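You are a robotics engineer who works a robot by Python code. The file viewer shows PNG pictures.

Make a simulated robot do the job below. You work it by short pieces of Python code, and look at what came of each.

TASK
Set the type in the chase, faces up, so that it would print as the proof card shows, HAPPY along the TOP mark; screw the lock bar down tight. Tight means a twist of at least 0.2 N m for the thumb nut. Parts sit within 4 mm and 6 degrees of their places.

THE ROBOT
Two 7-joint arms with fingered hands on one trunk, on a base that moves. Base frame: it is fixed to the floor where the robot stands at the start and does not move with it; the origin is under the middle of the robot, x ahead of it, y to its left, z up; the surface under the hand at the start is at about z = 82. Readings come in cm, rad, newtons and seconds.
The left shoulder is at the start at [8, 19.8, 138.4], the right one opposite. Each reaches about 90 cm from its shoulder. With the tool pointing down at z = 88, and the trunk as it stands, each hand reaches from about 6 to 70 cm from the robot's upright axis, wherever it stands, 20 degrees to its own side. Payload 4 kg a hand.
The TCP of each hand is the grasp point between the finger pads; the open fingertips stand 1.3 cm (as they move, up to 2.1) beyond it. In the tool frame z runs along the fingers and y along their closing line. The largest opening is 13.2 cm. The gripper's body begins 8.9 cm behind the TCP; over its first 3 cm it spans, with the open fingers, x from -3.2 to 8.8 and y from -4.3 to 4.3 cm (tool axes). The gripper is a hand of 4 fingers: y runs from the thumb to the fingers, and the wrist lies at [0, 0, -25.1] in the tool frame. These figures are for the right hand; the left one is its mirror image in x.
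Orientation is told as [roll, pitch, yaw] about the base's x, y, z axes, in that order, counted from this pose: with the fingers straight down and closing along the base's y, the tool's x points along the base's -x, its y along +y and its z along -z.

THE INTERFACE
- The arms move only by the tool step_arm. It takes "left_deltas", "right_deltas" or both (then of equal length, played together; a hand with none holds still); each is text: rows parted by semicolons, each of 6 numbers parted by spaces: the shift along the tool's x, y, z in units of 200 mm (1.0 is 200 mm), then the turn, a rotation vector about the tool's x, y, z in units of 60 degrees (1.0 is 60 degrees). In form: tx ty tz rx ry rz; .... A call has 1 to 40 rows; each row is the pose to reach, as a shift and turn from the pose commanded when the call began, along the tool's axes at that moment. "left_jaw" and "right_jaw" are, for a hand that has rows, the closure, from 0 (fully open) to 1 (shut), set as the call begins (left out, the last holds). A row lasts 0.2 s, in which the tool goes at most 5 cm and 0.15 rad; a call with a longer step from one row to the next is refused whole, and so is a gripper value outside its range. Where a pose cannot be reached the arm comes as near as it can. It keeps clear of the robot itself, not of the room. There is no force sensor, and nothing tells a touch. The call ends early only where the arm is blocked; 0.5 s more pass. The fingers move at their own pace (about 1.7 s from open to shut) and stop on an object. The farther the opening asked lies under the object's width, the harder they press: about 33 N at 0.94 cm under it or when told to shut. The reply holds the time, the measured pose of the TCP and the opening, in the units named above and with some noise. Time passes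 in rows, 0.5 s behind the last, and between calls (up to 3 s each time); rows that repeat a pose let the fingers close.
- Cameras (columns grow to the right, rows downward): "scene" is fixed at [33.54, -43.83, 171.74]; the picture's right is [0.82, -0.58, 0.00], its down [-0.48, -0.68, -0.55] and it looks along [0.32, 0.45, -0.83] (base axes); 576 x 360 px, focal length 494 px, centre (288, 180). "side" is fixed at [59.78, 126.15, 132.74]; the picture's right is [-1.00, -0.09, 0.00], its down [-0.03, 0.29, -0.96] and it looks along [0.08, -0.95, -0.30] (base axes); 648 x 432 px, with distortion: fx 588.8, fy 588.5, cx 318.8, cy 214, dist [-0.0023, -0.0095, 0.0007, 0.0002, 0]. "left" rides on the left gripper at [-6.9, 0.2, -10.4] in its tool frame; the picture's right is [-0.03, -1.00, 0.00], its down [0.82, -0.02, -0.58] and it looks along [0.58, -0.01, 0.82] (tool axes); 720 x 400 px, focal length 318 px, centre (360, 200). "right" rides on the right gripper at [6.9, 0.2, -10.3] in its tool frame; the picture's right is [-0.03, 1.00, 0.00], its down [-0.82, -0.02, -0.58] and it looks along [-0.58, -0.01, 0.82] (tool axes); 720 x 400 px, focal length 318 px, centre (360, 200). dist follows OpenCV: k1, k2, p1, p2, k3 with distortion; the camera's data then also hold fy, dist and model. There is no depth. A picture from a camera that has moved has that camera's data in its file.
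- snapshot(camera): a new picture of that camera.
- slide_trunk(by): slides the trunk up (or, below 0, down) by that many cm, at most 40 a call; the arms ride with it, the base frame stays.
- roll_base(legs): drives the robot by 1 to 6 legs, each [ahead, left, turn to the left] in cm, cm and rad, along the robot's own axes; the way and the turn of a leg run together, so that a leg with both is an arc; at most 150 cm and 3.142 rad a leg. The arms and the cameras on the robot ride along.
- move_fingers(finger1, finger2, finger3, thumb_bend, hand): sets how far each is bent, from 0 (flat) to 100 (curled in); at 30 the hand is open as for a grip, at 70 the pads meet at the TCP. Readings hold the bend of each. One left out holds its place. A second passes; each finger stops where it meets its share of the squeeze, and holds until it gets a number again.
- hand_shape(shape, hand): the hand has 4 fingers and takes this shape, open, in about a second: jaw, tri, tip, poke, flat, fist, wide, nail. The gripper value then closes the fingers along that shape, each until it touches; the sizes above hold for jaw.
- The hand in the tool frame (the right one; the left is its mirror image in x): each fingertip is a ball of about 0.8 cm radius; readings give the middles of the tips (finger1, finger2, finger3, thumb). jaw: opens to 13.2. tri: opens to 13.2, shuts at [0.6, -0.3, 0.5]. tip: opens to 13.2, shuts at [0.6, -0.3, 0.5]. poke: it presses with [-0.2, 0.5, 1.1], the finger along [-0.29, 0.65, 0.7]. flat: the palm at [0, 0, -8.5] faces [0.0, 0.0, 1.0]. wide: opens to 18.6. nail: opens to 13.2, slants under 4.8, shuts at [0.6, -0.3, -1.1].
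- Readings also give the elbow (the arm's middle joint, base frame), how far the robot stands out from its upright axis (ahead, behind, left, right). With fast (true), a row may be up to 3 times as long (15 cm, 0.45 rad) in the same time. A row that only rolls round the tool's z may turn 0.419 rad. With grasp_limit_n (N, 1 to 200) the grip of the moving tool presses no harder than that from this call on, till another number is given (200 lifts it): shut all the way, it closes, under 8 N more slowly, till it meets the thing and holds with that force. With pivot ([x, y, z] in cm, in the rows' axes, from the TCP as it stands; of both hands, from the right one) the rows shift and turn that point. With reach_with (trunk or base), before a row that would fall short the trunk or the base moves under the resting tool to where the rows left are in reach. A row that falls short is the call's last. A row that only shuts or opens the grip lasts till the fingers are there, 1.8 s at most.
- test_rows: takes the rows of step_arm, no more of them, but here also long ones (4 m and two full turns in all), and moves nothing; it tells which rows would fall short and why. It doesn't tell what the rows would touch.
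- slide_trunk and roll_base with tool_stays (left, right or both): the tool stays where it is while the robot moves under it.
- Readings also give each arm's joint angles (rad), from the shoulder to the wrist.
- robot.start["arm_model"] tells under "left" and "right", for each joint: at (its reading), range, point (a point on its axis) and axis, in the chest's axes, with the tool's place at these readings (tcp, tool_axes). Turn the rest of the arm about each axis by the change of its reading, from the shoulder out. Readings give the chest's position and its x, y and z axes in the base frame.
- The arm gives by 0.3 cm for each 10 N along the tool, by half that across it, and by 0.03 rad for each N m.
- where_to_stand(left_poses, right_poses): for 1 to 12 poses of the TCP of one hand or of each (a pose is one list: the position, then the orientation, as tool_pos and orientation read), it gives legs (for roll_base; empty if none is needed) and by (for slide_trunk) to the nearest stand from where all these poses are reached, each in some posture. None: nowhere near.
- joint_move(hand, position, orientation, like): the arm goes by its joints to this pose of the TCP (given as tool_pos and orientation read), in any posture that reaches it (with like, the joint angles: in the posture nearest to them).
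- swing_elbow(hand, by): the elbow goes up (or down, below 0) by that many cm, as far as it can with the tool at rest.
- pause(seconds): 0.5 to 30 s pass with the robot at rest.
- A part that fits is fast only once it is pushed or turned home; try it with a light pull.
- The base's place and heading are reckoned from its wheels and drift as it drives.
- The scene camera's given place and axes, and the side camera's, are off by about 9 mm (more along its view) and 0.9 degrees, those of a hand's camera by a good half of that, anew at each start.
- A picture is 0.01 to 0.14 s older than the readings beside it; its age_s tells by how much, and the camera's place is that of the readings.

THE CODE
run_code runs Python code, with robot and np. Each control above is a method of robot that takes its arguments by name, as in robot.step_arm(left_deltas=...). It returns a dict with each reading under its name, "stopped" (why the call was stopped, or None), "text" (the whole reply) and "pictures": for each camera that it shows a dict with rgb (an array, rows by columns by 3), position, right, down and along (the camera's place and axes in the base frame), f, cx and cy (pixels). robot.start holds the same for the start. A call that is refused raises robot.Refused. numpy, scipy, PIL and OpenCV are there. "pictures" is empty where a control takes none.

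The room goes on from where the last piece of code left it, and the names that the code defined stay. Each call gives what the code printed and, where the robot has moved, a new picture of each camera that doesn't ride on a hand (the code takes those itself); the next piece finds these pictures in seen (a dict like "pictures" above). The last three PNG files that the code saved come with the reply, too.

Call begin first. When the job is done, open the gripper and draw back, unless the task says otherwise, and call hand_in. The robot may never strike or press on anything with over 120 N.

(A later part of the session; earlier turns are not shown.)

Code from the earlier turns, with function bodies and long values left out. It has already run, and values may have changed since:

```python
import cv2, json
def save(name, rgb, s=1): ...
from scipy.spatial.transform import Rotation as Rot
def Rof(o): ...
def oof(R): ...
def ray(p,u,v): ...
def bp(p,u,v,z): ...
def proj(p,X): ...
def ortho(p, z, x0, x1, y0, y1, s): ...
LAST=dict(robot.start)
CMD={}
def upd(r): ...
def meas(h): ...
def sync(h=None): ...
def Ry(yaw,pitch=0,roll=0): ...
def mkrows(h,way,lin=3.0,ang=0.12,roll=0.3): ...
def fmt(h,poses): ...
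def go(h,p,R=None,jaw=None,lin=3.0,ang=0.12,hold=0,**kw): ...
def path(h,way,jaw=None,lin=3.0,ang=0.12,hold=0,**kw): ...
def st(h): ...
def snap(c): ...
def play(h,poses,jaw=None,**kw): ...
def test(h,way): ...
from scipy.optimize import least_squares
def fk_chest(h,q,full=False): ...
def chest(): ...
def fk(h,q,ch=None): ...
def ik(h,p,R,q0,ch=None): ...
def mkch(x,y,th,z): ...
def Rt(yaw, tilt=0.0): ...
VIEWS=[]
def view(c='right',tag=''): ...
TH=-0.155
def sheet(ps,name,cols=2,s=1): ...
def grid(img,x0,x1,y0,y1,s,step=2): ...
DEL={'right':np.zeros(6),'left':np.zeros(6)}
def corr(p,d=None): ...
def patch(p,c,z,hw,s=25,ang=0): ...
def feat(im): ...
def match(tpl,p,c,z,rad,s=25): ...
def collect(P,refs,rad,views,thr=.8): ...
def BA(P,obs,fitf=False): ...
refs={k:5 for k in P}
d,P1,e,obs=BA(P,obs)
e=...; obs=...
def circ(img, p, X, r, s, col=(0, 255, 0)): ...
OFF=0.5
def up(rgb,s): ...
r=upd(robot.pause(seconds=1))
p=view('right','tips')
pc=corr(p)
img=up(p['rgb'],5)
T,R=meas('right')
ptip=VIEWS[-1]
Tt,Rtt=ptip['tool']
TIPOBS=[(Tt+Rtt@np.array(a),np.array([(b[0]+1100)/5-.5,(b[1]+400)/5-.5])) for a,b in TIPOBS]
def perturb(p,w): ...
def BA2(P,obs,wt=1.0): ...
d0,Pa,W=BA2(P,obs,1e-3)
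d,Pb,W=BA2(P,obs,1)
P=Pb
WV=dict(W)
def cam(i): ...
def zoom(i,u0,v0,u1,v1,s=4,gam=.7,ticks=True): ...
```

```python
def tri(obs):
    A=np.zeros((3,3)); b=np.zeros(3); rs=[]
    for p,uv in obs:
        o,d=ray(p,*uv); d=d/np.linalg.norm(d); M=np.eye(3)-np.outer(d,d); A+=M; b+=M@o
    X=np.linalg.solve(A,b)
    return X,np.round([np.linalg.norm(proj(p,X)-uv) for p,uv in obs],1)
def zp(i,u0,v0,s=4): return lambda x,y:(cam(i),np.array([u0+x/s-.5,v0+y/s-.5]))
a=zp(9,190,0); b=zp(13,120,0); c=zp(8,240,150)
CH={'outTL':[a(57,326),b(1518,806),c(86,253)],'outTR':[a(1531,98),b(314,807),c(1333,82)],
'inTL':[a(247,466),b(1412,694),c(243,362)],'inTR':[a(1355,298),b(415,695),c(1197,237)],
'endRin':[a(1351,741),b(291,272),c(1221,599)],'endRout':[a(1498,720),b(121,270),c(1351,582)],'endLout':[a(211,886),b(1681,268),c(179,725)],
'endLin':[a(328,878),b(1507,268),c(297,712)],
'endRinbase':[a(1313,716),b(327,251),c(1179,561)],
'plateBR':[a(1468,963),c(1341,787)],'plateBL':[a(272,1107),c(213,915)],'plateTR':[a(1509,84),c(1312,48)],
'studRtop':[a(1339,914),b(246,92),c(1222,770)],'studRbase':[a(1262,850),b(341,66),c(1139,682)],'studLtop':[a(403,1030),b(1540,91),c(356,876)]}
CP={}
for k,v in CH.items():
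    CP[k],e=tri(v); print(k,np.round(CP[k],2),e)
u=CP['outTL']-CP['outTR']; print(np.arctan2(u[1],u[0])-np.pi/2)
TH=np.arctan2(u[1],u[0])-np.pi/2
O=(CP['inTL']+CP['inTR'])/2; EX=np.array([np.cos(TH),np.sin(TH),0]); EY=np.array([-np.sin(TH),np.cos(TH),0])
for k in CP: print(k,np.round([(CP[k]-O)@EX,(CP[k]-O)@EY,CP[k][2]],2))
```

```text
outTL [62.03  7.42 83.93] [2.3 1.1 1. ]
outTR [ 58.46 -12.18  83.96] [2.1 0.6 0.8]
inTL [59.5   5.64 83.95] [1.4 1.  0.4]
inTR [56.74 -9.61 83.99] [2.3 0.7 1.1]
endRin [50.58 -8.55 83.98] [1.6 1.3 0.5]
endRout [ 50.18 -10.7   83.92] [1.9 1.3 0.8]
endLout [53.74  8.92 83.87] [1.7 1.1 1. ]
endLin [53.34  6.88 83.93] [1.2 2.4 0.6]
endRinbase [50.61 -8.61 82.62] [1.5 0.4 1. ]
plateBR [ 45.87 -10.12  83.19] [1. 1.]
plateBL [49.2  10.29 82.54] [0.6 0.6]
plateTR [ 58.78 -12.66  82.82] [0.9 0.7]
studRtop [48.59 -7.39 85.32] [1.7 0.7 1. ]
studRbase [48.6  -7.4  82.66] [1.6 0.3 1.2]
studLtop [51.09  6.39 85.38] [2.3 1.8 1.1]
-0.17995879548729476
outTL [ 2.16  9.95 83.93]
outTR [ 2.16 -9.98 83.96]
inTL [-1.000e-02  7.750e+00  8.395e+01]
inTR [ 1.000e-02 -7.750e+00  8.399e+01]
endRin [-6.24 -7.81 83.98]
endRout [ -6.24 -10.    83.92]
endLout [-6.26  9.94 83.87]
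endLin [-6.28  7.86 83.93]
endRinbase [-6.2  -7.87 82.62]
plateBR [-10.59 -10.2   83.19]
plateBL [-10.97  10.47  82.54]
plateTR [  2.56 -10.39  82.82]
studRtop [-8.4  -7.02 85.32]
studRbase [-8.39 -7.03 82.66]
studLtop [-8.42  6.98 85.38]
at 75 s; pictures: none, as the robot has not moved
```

```python
from scipy.optimize import minimize
from scipy.ndimage import map_coordinates
# heading of the letter's 'up' in base frame (0=+x, + = towards +y), read off the rectified view
UP0={'D':140,'Y1':200,'P1':65,'N':60,'R':100,'F1':-10,'K':35,'Y2':20,'S':-15,'I':70,'P2':-2,'E':50,'H1':-30,'A1':-18,'F2':-10,'T':-90,'H2':105,'B':175,'A2':15}
def samp(p,X):
    uv=proj(p,X); 
    if 'ft' not in p: p['ft']=cv2.GaussianBlur(feat(p['rgb']),(0,0),.5)
    return map_coordinates(p['ft'],[uv[...,1],uv[...,0]],order=1,mode='nearest')
def edge_score(cs,x,y,a,w,dp,z,parts=False):
    ex=np.array([np.cos(a),np.sin(a),0]); ey=np.array([-np.sin(a),np.cos(a),0]); c=np.array([x,y,z]); t=np.linspace(-.92,.92,16)[:,None]
    S=0
    for n,tt,hn,ht in((ex,ey,dp/2,w/2),(-ex,ey,dp/2,w/2),(ey,ex,w/2,dp/2),(-ey,ex,w/2,dp/2)):
        E=c+n*hn+t*tt*ht
        for p in cs:
            if (p['position']-c)@n>hn+.3: wgt=.5   # the side face shows beyond this edge
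            else: wgt=1
            g=samp(p,E-n*.06)-samp(p,E+n*.06); S+=wgt*g.mean()
    return S/len(cs)
def goodviews(k,X,n=4):
    vs=[o[1] for o in obs if o[0]==k]
    sc=lambda v:np.linalg.norm(cam(v)['position']-X)**2/(cam(v)['position'][2]-X[2])**1*np.linalg.norm(cam(v)['position']-X)/(cam(v)['position'][2]-X[2])
    return sorted(vs,key=sc)[:n]
def fitbox(cs,X,a0,w0,dp0=2.5,z=84.85,free='xyawd',search=True):
    best=(-1e9,None)
    if search:
      for da in np.radians([-8,-4,0,4,8]):
        for w in w0:
          for dx in(-.15,0,.15):
            for dy in(-.15,0,.15):
                v=[X[0]+dx,X[1]+dy,a0+da,w,dp0]; s=edge_score(cs[:2],*v,z)
                if s>best[0]: best=(s,v)
      v0=np.array(best[1])
    else: v0=np.array([X[0],X[1],a0,w0[0],dp0])
    idx=['xyawd'.index(c) for c in free]
    def full(u): v=v0.copy(); v[idx]=u; return v
    sim=np.vstack([v0[idx]]+[v0[idx]+.05*np.eye(len(idx))[i] for i in range(len(idx))])
    s=minimize(lambda u:-edge_score(cs,*full(u),z),v0[idx],method='Nelder-Mead',options=dict(initial_simplex=sim,xatol=.003,fatol=.01))
    return full(s.x),-s.fun
TY={}; ims=[]
for k,X in P.items():
    cs=[cam(v) for v in goodviews(k,X)]
    v,s=fitbox(cs,X,np.radians(UP0[k]),[1.1,1.3] if k=='I' else [2.4,2.6] if k[0]=='F' else [1.8,1.95,2.1,2.25])
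    TY[k]=v; print(k,np.round(v[:2],2),round(np.degrees(v[2]),1),np.round(v[3:],2),round(s,1))
    im=patch(cs[0],v,84.85,1.8,70,v[2]).copy(); n=im.shape[0]//2
    cv2.rectangle(im,(int(n-v[3]*35),int(n-v[4]*35)),(int(n+v[3]*35),int(n+v[4]*35)),(0,255,0),1); cv2.putText(im,k,(3,15),0,.6,(0,255,255),1); ims.append(im)
sheet(ims,'t.png',7)
```

```text
D [83.01  3.61] 143.4 [2.05 2.57] 66.8
Y1 [83.6  -1.81] 200.1 [2.01 2.55] 96.1
P1 [82.   -7.48] 65.2 [2.04 2.57] 97.4
N [ 81.96 -11.91] 63.0 [2.08 2.59] 52.8
R [ 78.7  -17.97] 97.0 [2.06 2.59] 58.8
F1 [77.65  3.06] -9.8 [2.55 2.61] 107.3
K [78.1  -3.05] 33.0 [2.03 2.56] 88.6
Y2 [77.75 -7.2 ] 18.1 [2.02 2.55] 125.4
S [ 75.24 -11.68] -18.0 [2.03 2.58] 110.5
I [ 74.5  -15.65] 70.5 [1.24 2.58] 76.9
P2 [73.11  0.57] -3.4 [2.03 2.57] 72.3
E [73.37 -3.22] 47.4 [2.05 2.58] 84.6
H1 [ 70.52 -10.59] -29.0 [1.43 2.57] 72.9
A1 [ 70.11 -16.23] -17.6 [2.02 2.57] 69.7
F2 [71.37  5.97] -10.9 [2.63 2.54] 87.2
T [68.85  2.51] -88.6 [2.01 2.56] 101.7
H2 [68.11 -1.98] 105.1 [2.06 2.57] 82.9
B [ 65.87 -10.44] 170.4 [2.06 2.58] 80.4
A2 [ 66.08 -14.99] 14.0 [2.02 2.55] 79.5
at 75 s; pictures: t.png
```

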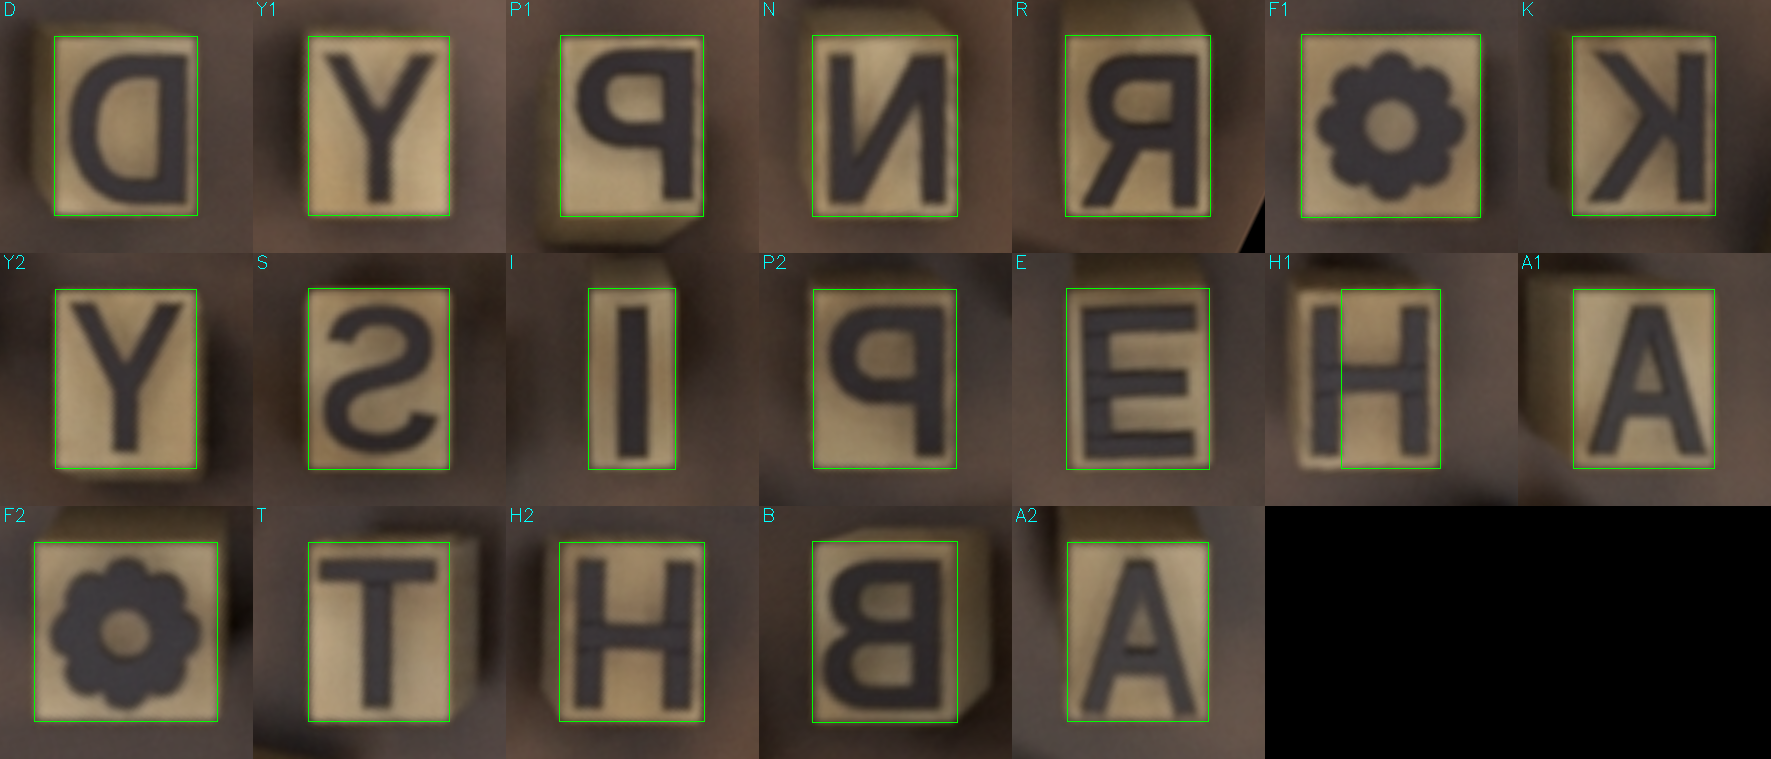

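```python
def fing(h='right',wait=0,**kw):
    r=upd(robot.move_fingers(hand=h,**kw))
    if wait: r=upd(robot.pause(seconds=wait))
    return r
def tips(h='right'): return np.array(LAST[h+'_fingertips'])
r=fing(finger1=0,thumb_bend=0); print(r['text'])
for b in [50,55,58,60,62,64,66,58,56]:
    r=fing(finger2=b,finger3=b); a=tips()[1:3].tolist(); r=upd(robot.pause(seconds=1)); print(b,a,tips()[1:3].tolist(),r['right_bend'],r['right_width'])
p=snap('right'); save('a.png',p['rgb'],2)
s=snap('side')['rgb']; save('b.png',s[130:250,350:470],8)
```

```text
t: 76.5
left_tool_pos: [81.98, 38.01, 102.03]
left_orientation: [0.002, -0.055, -0.155]
left_width: 13.19
left_shape: jaw
left_bend: [30.0, 30.0, 30.0, 30.0]
left_fingertips: [[-1.76, 7.41, 0.48], [1.81, 7.46, 0.52], [1.81, -7.33, 0.58], [-1.85, -7.36, 0.49]]
left_joint angles: [0.342, -0.44, 1.475, 1.005, 1.112, -2.632, 2.328]
left_elbow: [52.15, 32.89, 116.45]
right_tool_pos: [51.88, -0.03, 96.09]
right_orientation: [-0.005, -0.002, 1.413]
right_width: 16.08
right_shape: fingers
right_bend: [18.0, 62.0, 62.0, 33.0]
right_fingertips: [[1.76, 8.69, -0.29], [-1.8, 2.1, 0.57], [-1.75, -2.08, 0.44], [1.76, -8.75, -0.28]]
right_joint angles: [-0.653, -1.101, 1.004, 2.073, 2.08, 2.595, -0.405]
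right_elbow: [25.67, -13.97, 112.51]
trunk travel left (down, up): [-78.2, 5.8]
robot x, y, heading: [32.3, 12.78, -0.155]
stands out: [54.0, 27.5, 40.8, 36.9]
chest position: [32.48, 12.86, 137.22]
chest axes: [[0.9883, -0.1524, -0.0008], [0.1524, 0.9883, -0.0002], [0.0008, 0.0001, 1.0]]
50 [[-1.79, 4.15, 0.47], [-1.84, -3.96, 0.57]] [[-1.79, 4.15, 0.47], [-1.84, -3.96, 0.57]] [0.0, 50.0, 50.0, 30.0] 18.76
55 [[-1.79, 3.25, 0.43], [-1.82, -3.33, 0.62]] [[-1.79, 3.25, 0.43], [-1.82, -3.33, 0.62]] [0.0, 55.0, 55.0, 29.0] 18.77
58 [[-1.85, 2.96, 0.55], [-1.8, -3.01, 0.63]] [[-1.85, 2.96, 0.55], [-1.8, -3.01, 0.63]] [0.0, 57.0, 57.0, 29.0] 18.77
60 [[-1.77, 2.44, 0.48], [-1.82, -2.44, 0.66]] [[-1.77, 2.44, 0.48], [-1.82, -2.44, 0.66]] [0.0, 60.0, 60.0, 29.0] 18.77
62 [[-1.83, 2.1, 0.49], [-1.86, -2.17, 0.62]] [[-1.83, 2.1, 0.49], [-1.86, -2.17, 0.62]] [0.0, 62.0, 62.0, 29.0] 18.77
64 [[-1.8, 1.74, 0.51], [-1.82, -1.86, 0.61]] [[-1.8, 1.74, 0.51], [-1.82, -1.86, 0.61]] [0.0, 64.0, 64.0, 29.0] 18.77
66 [[-1.82, 1.45, 0.49], [-1.74, -1.49, 0.66]] [[-1.82, 1.45, 0.49], [-1.74, -1.49, 0.66]] [0.0, 66.0, 66.0, 30.0] 18.76
58 [[-1.82, 2.92, 0.56], [-1.75, -2.98, 0.59]] [[-1.82, 2.92, 0.56], [-1.75, -2.98, 0.59]] [0.0, 57.0, 57.0, 29.0] 18.76
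56 [[-1.78, 2.98, 0.52], [-1.75, -2.98, 0.59]] [[-1.78, 2.98, 0.52], [-1.75, -2.98, 0.59]] [0.0, 56.0, 56.0, 29.0] 18.76
at 94 s; pictures: scene, side, a.png, b.png
```

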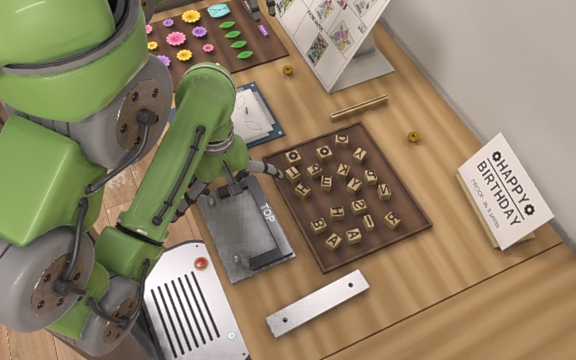

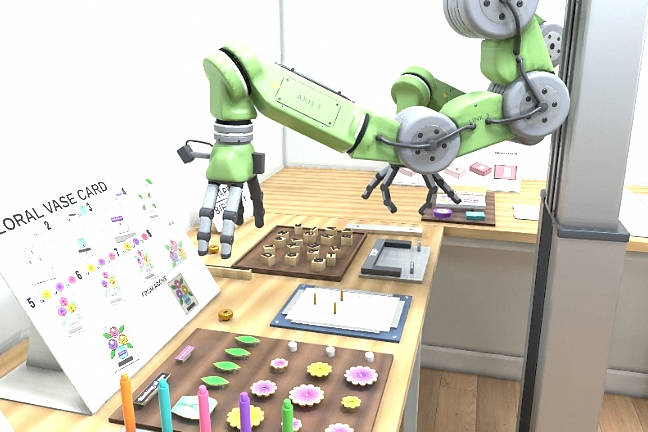

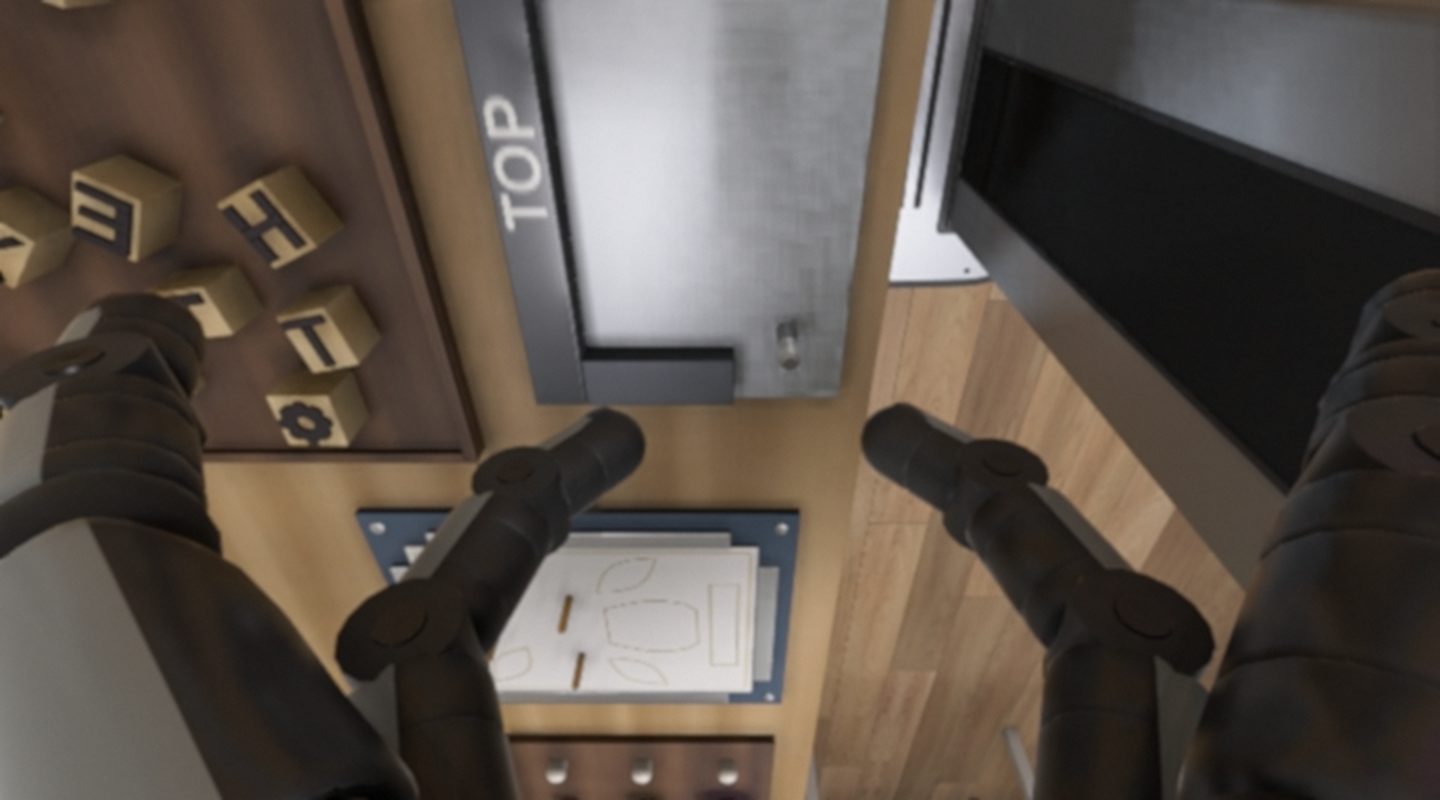

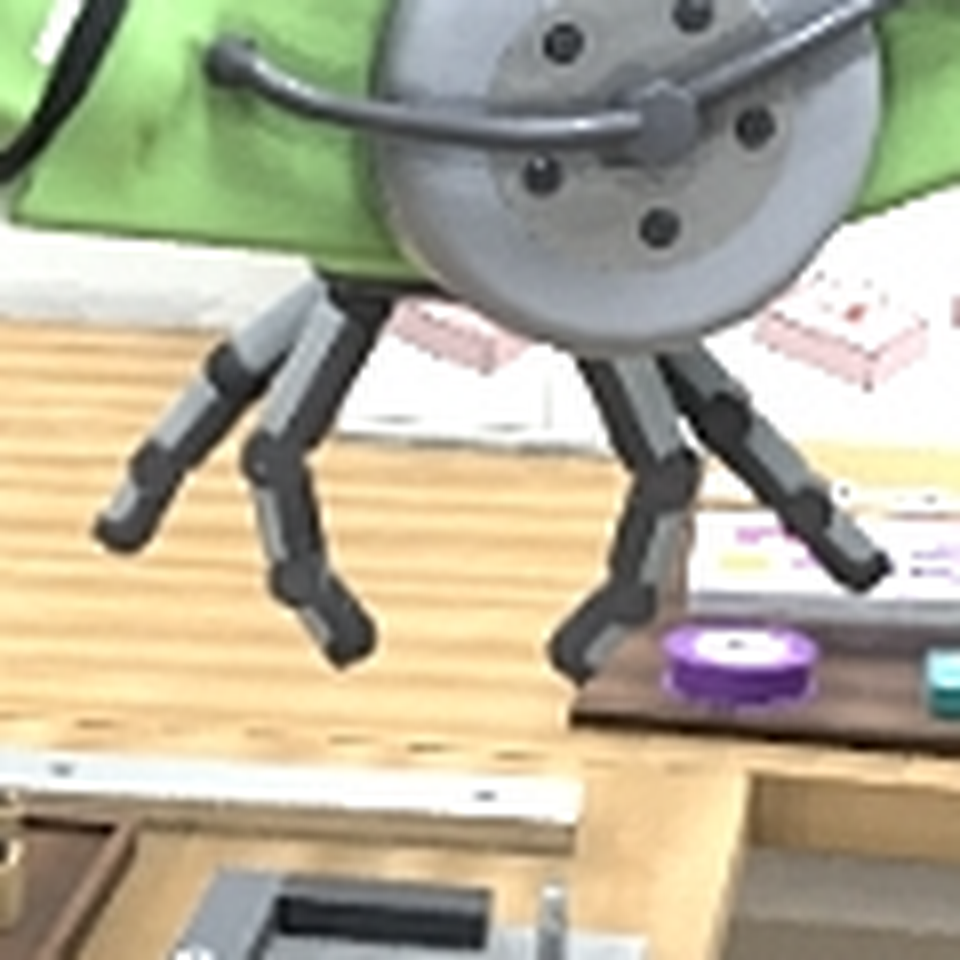

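```python
print(tips())
p=dict(p); p['cam']='right'; pc=corr(p); T,R=meas('right')
def onplane(pc,uv,xt):
    o,d=ray(pc,*uv); o=R.T@(o-T); d=R.T@d; return o+d*(xt-o[0])/d[0]
for uv in [(1000,458),(1143,612),(514,468),(398,620)]: print(np.round(onplane(pc,np.array(uv)/2-.5,-0.9),2))
# refit H1, and the flowers closely
for k in ['H1']:
    cs=[cam(v) for v in goodviews(k,P[k])]; TY[k],s=fitbox(cs,P[k],np.radians(UP0[k]),[2.03],2.56,free='xya'); print(k,TY[k])
for k in ['F1','F2']:
    for v in goodviews(k,P[k],5):
        f_,s=fitbox([cam(v)],TY[k],TY[k][2],[2.58],2.58,search=False); print(k,v,np.round(f_,3),round(s))
WID={k:(1.2 if k=='I' else 2.6 if k[0]=='F' else 2.0) for k in TY}; DEP=2.55; ZT=84.85
def boxdist(X,v,w,ztop=85.0):
    ex=np.array([np.cos(v[2]),np.sin(v[2])]); ey=np.array([-ex[1],ex[0]]); d=X[:,:2]-v[:2]
    q=np.stack([abs(d@ex)-DEP/2,abs(d@ey)-w/2,X[:,2]-ztop],1)
    return np.linalg.norm(np.maximum(q,0),axis=1)+np.minimum(q.max(1),0)
def clearance(k,axis,present,h=.45,m=.3):
    v=TY[k]; a=v[2]+(0 if axis=='d' else np.pi/2); half=(DEP if axis=='d' else WID[k])/2
    n=np.array([np.cos(a),np.sin(a),0]); out=(9,None)
    for sg in(1,-1):
        t=np.linspace(0,1.6,9)[:,None]
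        X=np.array([v[0],v[1],ZT-h])+sg*n*(half+.8+m)+t*(sg*n*1.0+np.array([0,0,1.]))
        for j in present:
            if j==k: continue
            c=(boxdist(X,TY[j],WID[j],84.92)-.82).min()
            if c<out[0]: out=(round(c,2),j)
    return out
for k in TY: print(k,clearance(k,'d',TY),clearance(k,'w',TY))
```

```text
[[ 1.76 10.41 -1.24]
 [-1.78  2.98  0.52]
 [-1.75 -2.98  0.59]
 [ 1.82 -9.93 -0.99]]
[-0.9   4.43 -1.05]
[-0.9   5.23 -4.38]
[-0.9  -4.47 -1.07]
[-0.9  -5.26 -4.32]
H1 [ 70.37781774 -10.84701596  -0.50403506   2.03         2.56      ]
F1 7 [77.65   3.065 -0.171  2.558  2.609] 155
F1 5 [77.654  3.067 -0.173  2.566  2.61 ] 89
F1 4 [77.654  3.069 -0.169  2.564  2.618] 71
F1 6 [77.645  3.05  -0.169  2.529  2.618] 117
F1 2 [77.626  3.042 -0.163  2.582  2.657] 69
F2 7 [71.381  5.958 -0.194  2.645  2.548] 92
F2 8 [71.366  5.984 -0.196  2.604  2.547] 99
F2 1 [71.369  5.972 -0.188  2.62   2.542] 79
F2 5 [71.383  5.982 -0.192  2.633  2.583] 80
F2 2 [71.361  5.978 -0.198  2.658  2.572] 106
D (np.float64(1.12), 'F1') (np.float64(1.7), 'F1')
Y1 (np.float64(0.06), 'K') (np.float64(0.55), 'D')
P1 (np.float64(0.05), 'N') (np.float64(-0.2), 'Y2')
N (np.float64(0.11), 'P1') (np.float64(1.55), 'S')
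R (np.float64(1.72), 'S') (np.float64(0.86), 'I')
F1 (np.float64(0.39), 'D') (np.float64(0.98), 'K')
K (np.float64(0.38), 'Y1') (np.float64(0.25), 'Y2')
Y2 (np.float64(-0.12), 'P1') (np.float64(-0.23), 'K')
S (np.float64(-0.43), 'H1') (np.float64(-0.74), 'I')
I (np.float64(-0.74), 'S') (np.float64(-0.07), 'R')
P2 (np.float64(-0.25), 'T') (np.float64(-0.73), 'E')
E (np.float64(0.31), 'P2') (np.float64(0.27), 'P2')
H1 (np.float64(-0.28), 'B') (np.float64(0.59), 'A1')
A1 (np.float64(-0.85), 'A2') (np.float64(0.2), 'H1')
F2 (np.float64(1.02), 'F1') (np.float64(0.14), 'T')
T (np.float64(-0.62), 'H2') (np.float64(0.16), 'P2')
H2 (np.float64(-0.18), 'T') (np.float64(0.31), 'P2')
B (np.float64(-0.72), 'H1') (np.float64(-0.03), 'A2')
A2 (np.float64(-0.15), 'A1') (np.float64(-0.04), 'B')
at 94 s; pictures: none, as the robot has not moved
```

```python
TY['F1'][2]+=np.pi/2
C2=np.array([-1.8,0,.55])
def toolfor(c,R,off=C2): return np.array(c,float)-R@off
def cen(off=C2,h='right'): T,R=meas(h); return T+R@off
def settle(h,p,R,tol=.05,atol=.005,n=3,**kw):
    for i in range(n):
        T,Rm=meas(h); e=np.linalg.norm(T-p); ea=np.linalg.norm(Rot.from_matrix(Rm.T@R).as_rotvec())
        if e<tol and ea<atol: break
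        if e>.8: print('settle: large error',e); break
        CMD[h]=(T,Rm if ea>=atol else R); go(h,p,R,hold=1,**kw)
    return meas(h)[0]-p
def W2(x,y,z): return np.array([*(O+x*EX+y*EY)[:2],z])
def toC(X): return np.array([(X-O)@EX,(X-O)@EY,X[2]])
YP=TH+np.pi/2
fing(finger2=60,finger3=60)
R=Rt(YP,.2); c=W2(-4.5,0,85.0)
print(test('right',[(toolfor(c,R),R),(toolfor(c-[0,0,2],R),R)]))
go('right',toolfor(c,R),R,lin=2,hold=1); print(settle('right',toolfor(c,R),R))
for z in [84.4,84.0,83.8,83.7,83.6,83.5,83.4,83.3,83.2]:
    c[2]=z; go('right',toolfor(c,R),R,hold=1); m=cen(); print(z,np.round(toC(m),2),round(m[2]-z,2),tips()[1:3].tolist(),LAST['right_orientation'])
    if m[2]-z>.22 or tips()[1:3,2].mean()<.4: break
v=view('right','touch'); save('a.png',v['rgb'],2)
c[2]=86; go('right',toolfor(c,R),R); st('right'); print(tips())
```

```text
every row is in reach
right fingertips at the last pose, as now bent (base frame): [[42.8, -2.4, 85.6], [51.2, -0.7, 83.2], [56.1, -1.6, 83.1], [62.8, -6.1, 85.4]]
[-0.15290733 -0.01472577  0.06335859]
84.4 [-4.730e+00 -8.000e-02  8.435e+01] -0.05 [[-1.78, 2.5, 0.47], [-1.82, -2.52, 0.53]] [0.003, 0.204, 1.393]
84.0 [-4.570e+00  5.000e-02  8.403e+01] 0.03 [[-1.78, 2.5, 0.47], [-1.82, -2.52, 0.53]] [0.003, 0.202, 1.394]
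83.8 [-4.56  0.   83.79] -0.01 [[-1.78, 2.5, 0.47], [-1.88, -2.44, 0.54]] [0.001, 0.201, 1.394]
83.7 [-4.61 -0.   83.74] 0.04 [[-1.78, 2.34, 0.47], [-1.84, -2.38, 0.54]] [0.0, 0.201, 1.394]
83.6 [-4.460e+00 -5.000e-02  8.377e+01] 0.17 [[-1.83, 2.48, 0.52], [-1.76, -2.51, 0.48]] [0.001, 0.2, 1.393]
83.5 [-4.400e+00 -4.000e-02  8.372e+01] 0.22 [[-1.79, 2.4, 0.52], [-1.78, -2.38, 0.53]] [-0.007, 0.198, 1.392]
83.4 [-4.58  0.09 83.83] 0.43 [[-1.81, 2.27, 0.55], [-1.81, -2.27, 0.61]] [0.0, 0.194, 1.393]
right pos [53.39, -2.74, 86.77] ori [0.002, 0.202, 1.394] w 18.76 cmd [53.39 -2.81 86.9 ] [0.    0.2   1.391] q [-0.689, -0.873, 0.77, 1.861, 2.063, 2.414, -0.246] elbow [27.87, -13.4, 109.17] t 103.7
[[ 1.76 10.41 -1.24]
 [-1.83  2.65  0.47]
 [-1.82 -2.42  0.57]
 [ 1.82 -9.93 -0.99]]
at 104 s; pictures: scene, side, a.png
```

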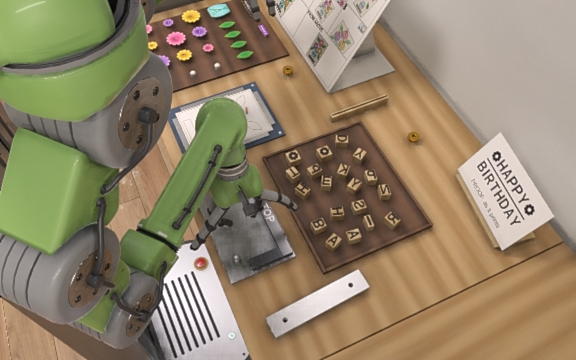

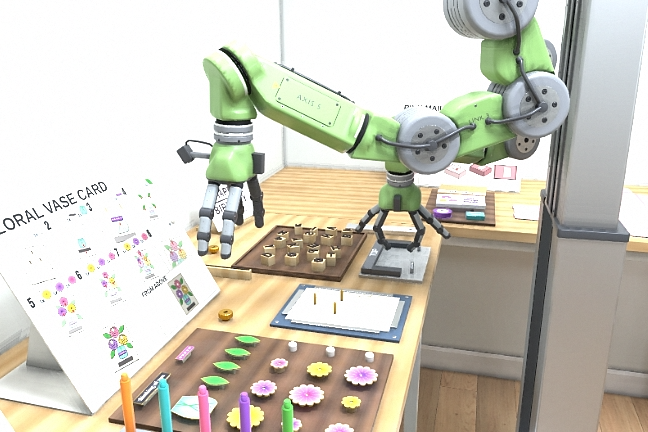

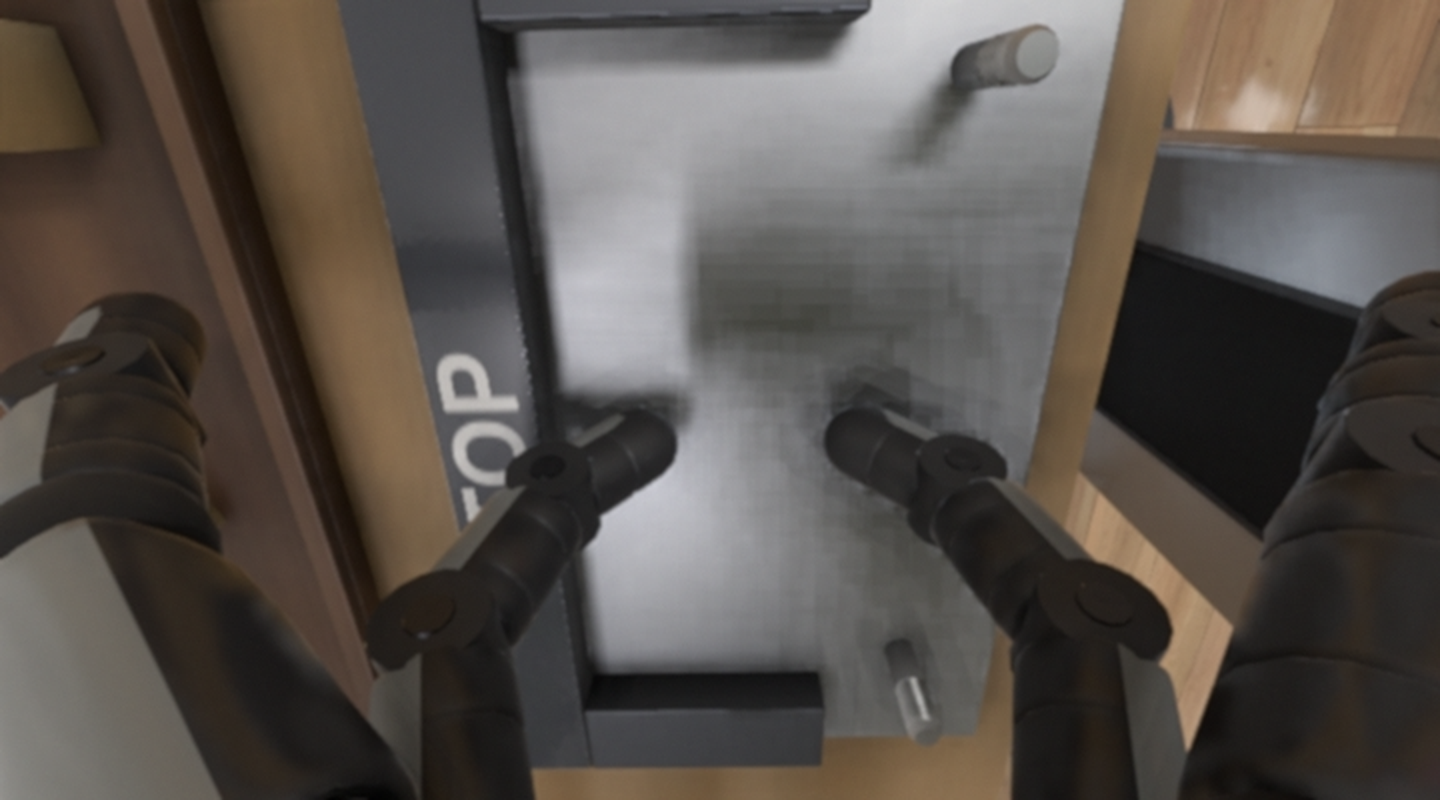

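```python
def drawbox(img,p,c,a,w,dp,z0,z1,s,col=(0,255,0),off=(0,0)):
    ex=np.array([np.cos(a),np.sin(a),0]); ey=np.array([-np.sin(a),np.cos(a),0])
    cs=np.array([[c[0],c[1],0]+ex*i*dp/2+ey*j*w/2 for i,j in((1,1),(1,-1),(-1,-1),(-1,1))])
    f=lambda X:np.round((proj(p,X)+.5-off)*s*16-8).astype(np.int32)
    top=f(cs+[0,0,z1]); cv2.polylines(img,[top],True,col,1,cv2.LINE_AA,4)
    if z0 is not None:
        bot=f(cs+[0,0,z0]); cv2.polylines(img,[bot],True,(255,60,60),1,cv2.LINE_AA,4)
for nm,i,box in(('a.png',11,(20,0,240,330)),('b.png',13,(170,230,520,400))):
    s=5; im=zoom(i,*box,s,.6)
    for k,v in TY.items(): drawbox(im,cam(i),v,v[2],WID[k],DEP,82.55,84.85,s,off=np.array(box[:2]))
    save(nm,im)
def drawchase(im,p,s,off=(0,0)):
    off=np.array(off)
    drawbox(im,p,W2(1.1,0,0),TH,20,2.2,82.65,83.95,s,off=off)
    for sg in(1,-1):
        drawbox(im,p,W2(-3.125,sg*8.9,0),TH,2.2,6.25,82.65,83.95,s,off=off)
        drawbox(im,p,W2(-8.4,sg*7,0),TH,.6,.6,82.65,85.35,s,off=off)
im=zoom(len(VIEWS)-1,150,0,600,400,3); drawchase(im,cam(len(VIEWS)-1),3,(150,0)); save('c.png',im)
```

```text
at 104 s; pictures: a.png, b.png, c.png
```

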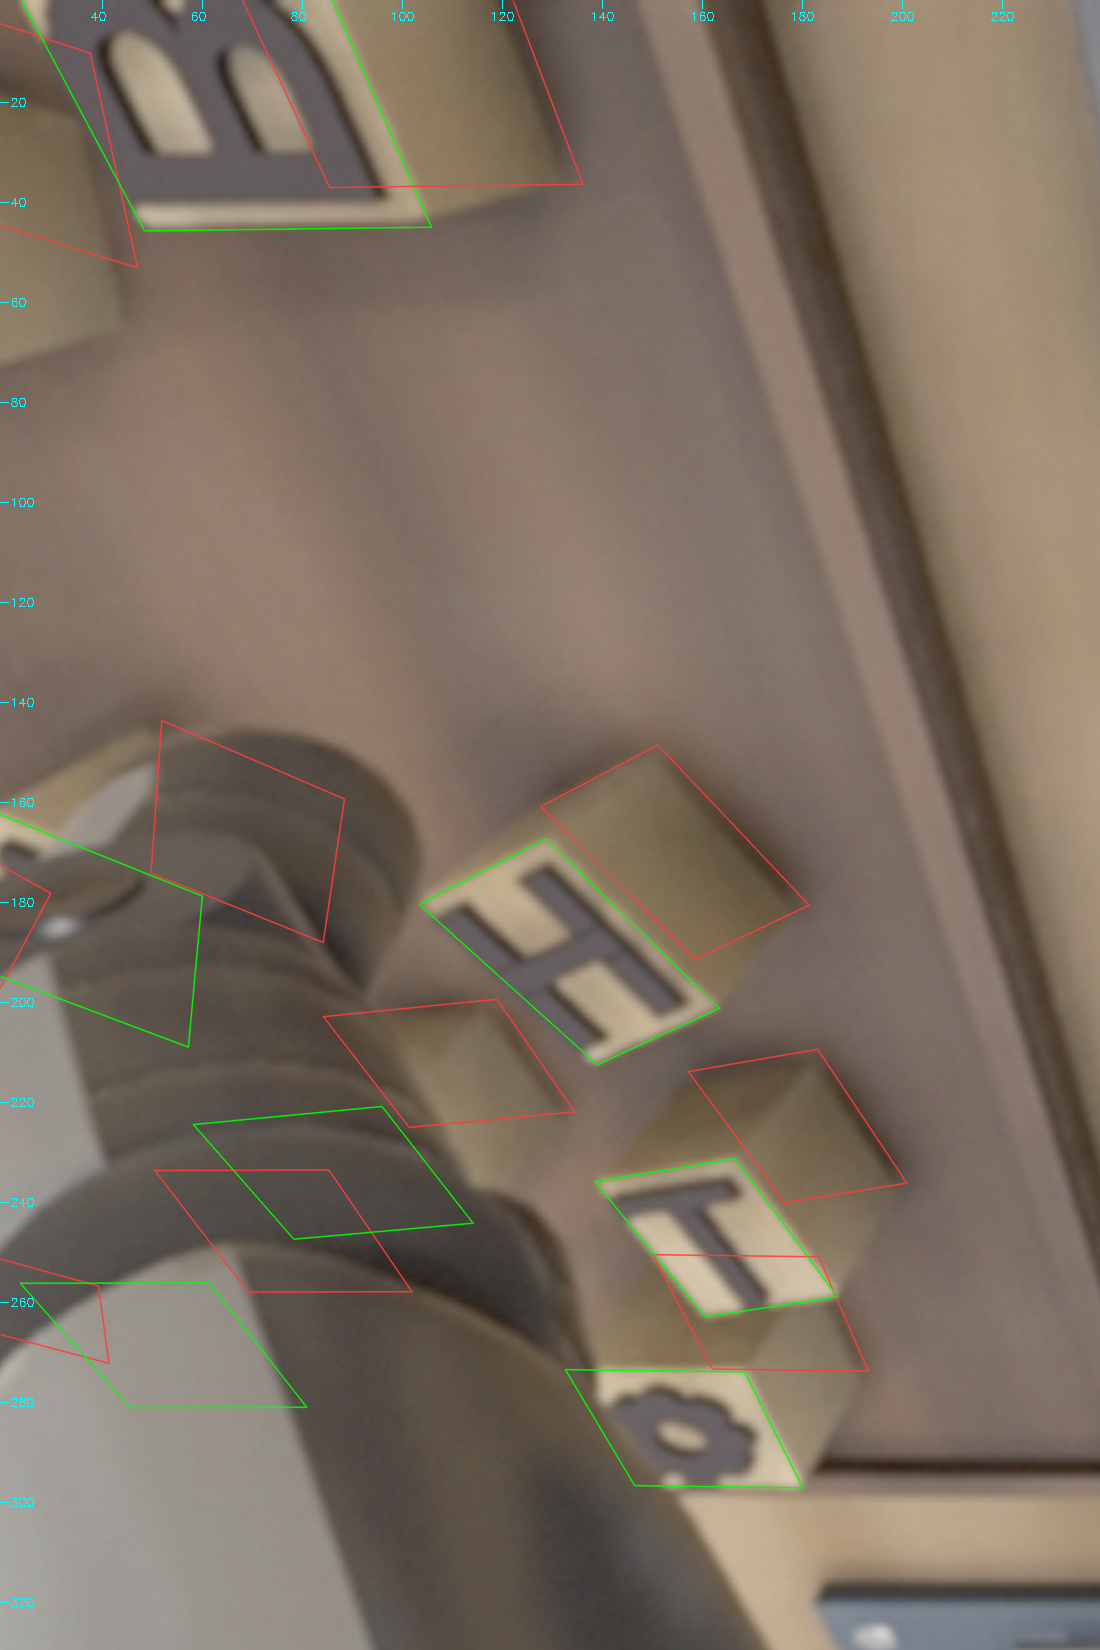

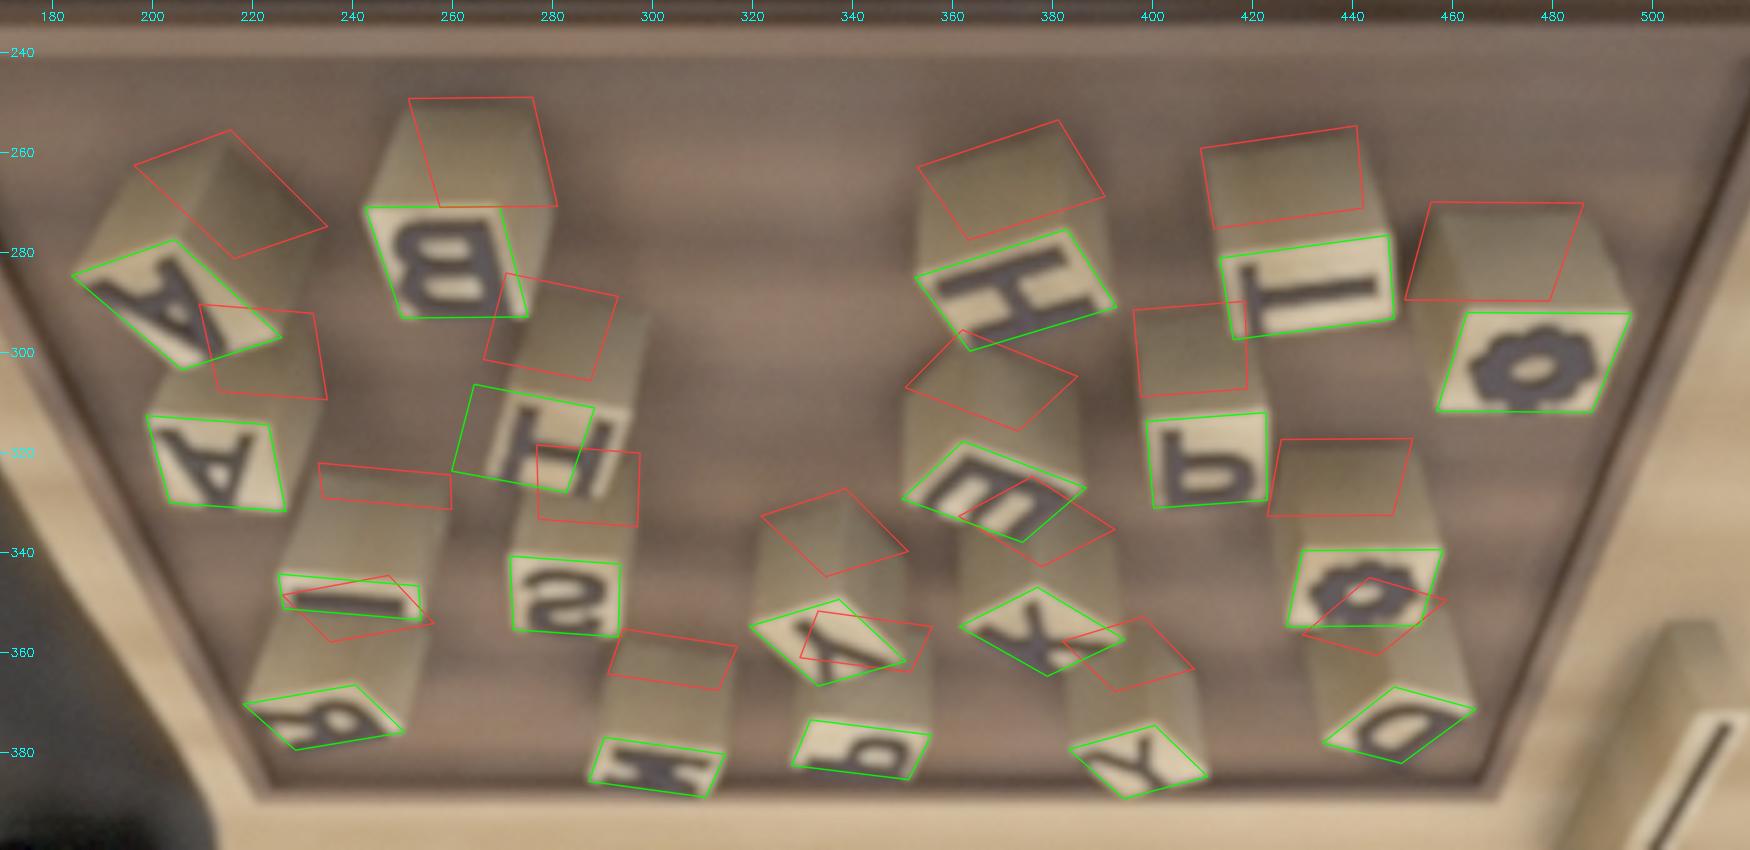

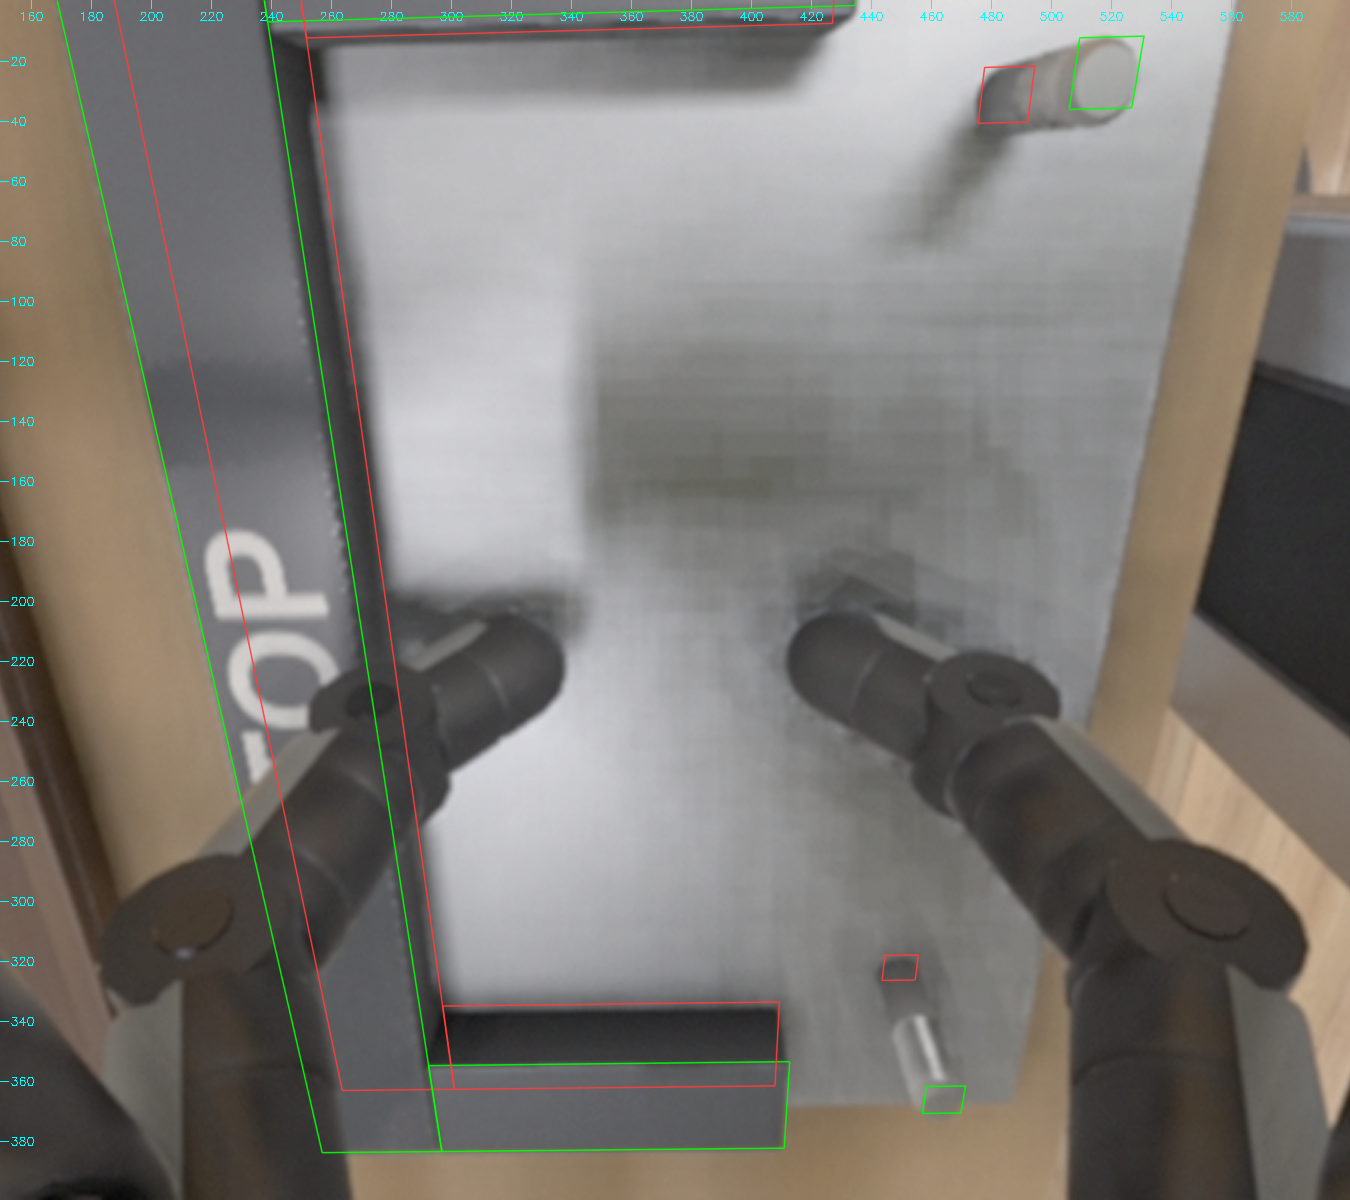

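```python
cs=[cam(v) for v in goodviews('H1',P['H1'])]
TY['H1'],s=fitbox(cs,[70.66,-10.33],np.radians(-29),[2.03],2.56,free='xya',search=False); print(TY['H1'],s)
def gray(im): return feat(im)
TPL={}; ims=[]
for k,v in TY.items():
    vs=goodviews(k,P[k],2)
    TPL[k]=np.mean([patch(cam(i),v,84.92,1.5,40,v[2]).astype(np.float32) for i in vs],0); ims.append(up(TPL[k].astype(np.uint8),2))
sheet(ims,'t.png',7)
def fit_tpl(k,p,x,y,a,z=84.92,rad=.4,arad=8,freez=False):
    n=60; A,Bq=np.meshgrid(-np.arange(-n,n+1)/40,-np.arange(-n,n+1)/40,indexing='ij')
    m=(abs(A)<DEP/2-.03)&(abs(Bq)<WID[k]/2-.03); m[1::2]=False; m[:,1::2]=False
    t=feat(TPL[k])[m]; t=(t-t.mean())/t.std(); A=A[m]; Bq=Bq[m]
    ps=p if isinstance(p,list) else [p]
    def sc(u):
        zz=u[3] if len(u)>3 else z
        X=np.stack([u[0]+A*np.cos(u[2])-Bq*np.sin(u[2]),u[1]+A*np.sin(u[2])+Bq*np.cos(u[2]),np.full_like(A,zz)],-1); S=0
        for q in ps:
            g=samp(q,X); S+=((g-g.mean())*t).mean()/(g.std()+1e-6)
        return S/len(ps)
    g=np.arange(-rad,rad+1e-6,.1)
    u0=max(([x+i,y+j,a+np.radians(da)] for i in g for j in g for da in np.arange(-arad,arad+1,4)),key=sc)
    if freez: u0=u0+[z]
    u0=np.array(u0); s=minimize(lambda u:-sc(u),u0,method='Nelder-Mead',options=dict(initial_simplex=np.vstack([u0,u0+.04*np.eye(len(u0))]),xatol=.002,fatol=1e-5))
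    return s.x,-s.fun
for k in ['H1','F2','P1','I']: print(k,TY[k][:3],fit_tpl(k,cam(1),*TY[k][:3]))
print('rim',tri([(cam(1),np.array([1122-864,331])/1.2),(cam(5),np.array([1580-864,1296-960])/1.2*0+proj(cam(5),[86,-20,83]))][:1]+[(cam(0),np.array([343,300])/1.2)]))
go('right',toolfor(W2(-4.5,0,88),Rt(YP,.2)),Rt(YP,.2))
ims=[]
for b in [45,50,59,64,60,64,61,66,63,68]:
    fing(finger2=b,finger3=b,wait=.5); print(b,tips()[1:3].tolist(),LAST['right_bend'])
    if b in(45,50,59,66): 
        view('right','bend%d'%b); ims.append(zoom(len(VIEWS)-1,360,180,620,340,3))
sheet(ims,'a.png',2)
```

```text
[ 70.66531081 -10.31762075  -0.50452572   2.03         2.56      ] 63.86406707763672
H1 [ 70.66531081 -10.31762075  -0.50452572] (array([ 70.66858105, -10.32684825,  -0.50621239]), np.float64(0.9740146398544312))
F2 [71.37012559  5.97228002 -0.19101921] (array([71.37495206,  5.97583277, -0.18945731]), np.float64(0.9929181933403015))
P1 [81.99913091 -7.4817461   1.13782576] (array([82.01824325, -7.50461608,  1.13569216]), np.float64(0.9452865719795227))
I [ 74.49589463 -15.64904984   1.23096895] (array([ 74.51263651, -15.66202145,   1.24065907]), np.float64(0.9537230134010315))
rim (array([ 86.45519356, -23.6317846 ,  81.91750579]), array([1.1, 0.9]))
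45 [[-1.82, 4.87, 0.51], [-1.83, -4.97, 0.51]] [0.0, 45.0, 45.0, 16.0]
50 [[-1.87, 4.01, 0.54], [-1.78, -4.03, 0.5]] [0.0, 50.0, 50.0, 29.0]
59 [[-1.81, 2.61, 0.45], [-1.78, -2.67, 0.61]] [0.0, 59.0, 59.0, 29.0]
64 [[-1.85, 1.83, 0.53], [-1.82, -1.75, 0.42]] [0.0, 64.0, 64.0, 29.0]
60 [[-1.82, 2.41, 0.41], [-1.78, -2.36, 0.43]] [0.0, 60.0, 60.0, 29.0]
64 [[-1.81, 1.8, 0.53], [-1.82, -1.84, 0.5]] [0.0, 64.0, 64.0, 29.0]
61 [[-1.74, 2.37, 0.51], [-1.82, -2.28, 0.48]] [0.0, 61.0, 61.0, 29.0]
66 [[-1.77, 1.43, 0.51], [-1.8, -1.54, 0.49]] [0.0, 66.0, 66.0, 30.0]
63 [[-1.83, 1.84, 0.45], [-1.78, -1.94, 0.42]] [0.0, 63.0, 63.0, 30.0]
68 [[-1.78, 1.24, 0.49], [-1.92, -1.26, 0.49]] [0.0, 68.0, 68.0, 30.0]
at 118 s; pictures: scene, side, t.png, a.png
```

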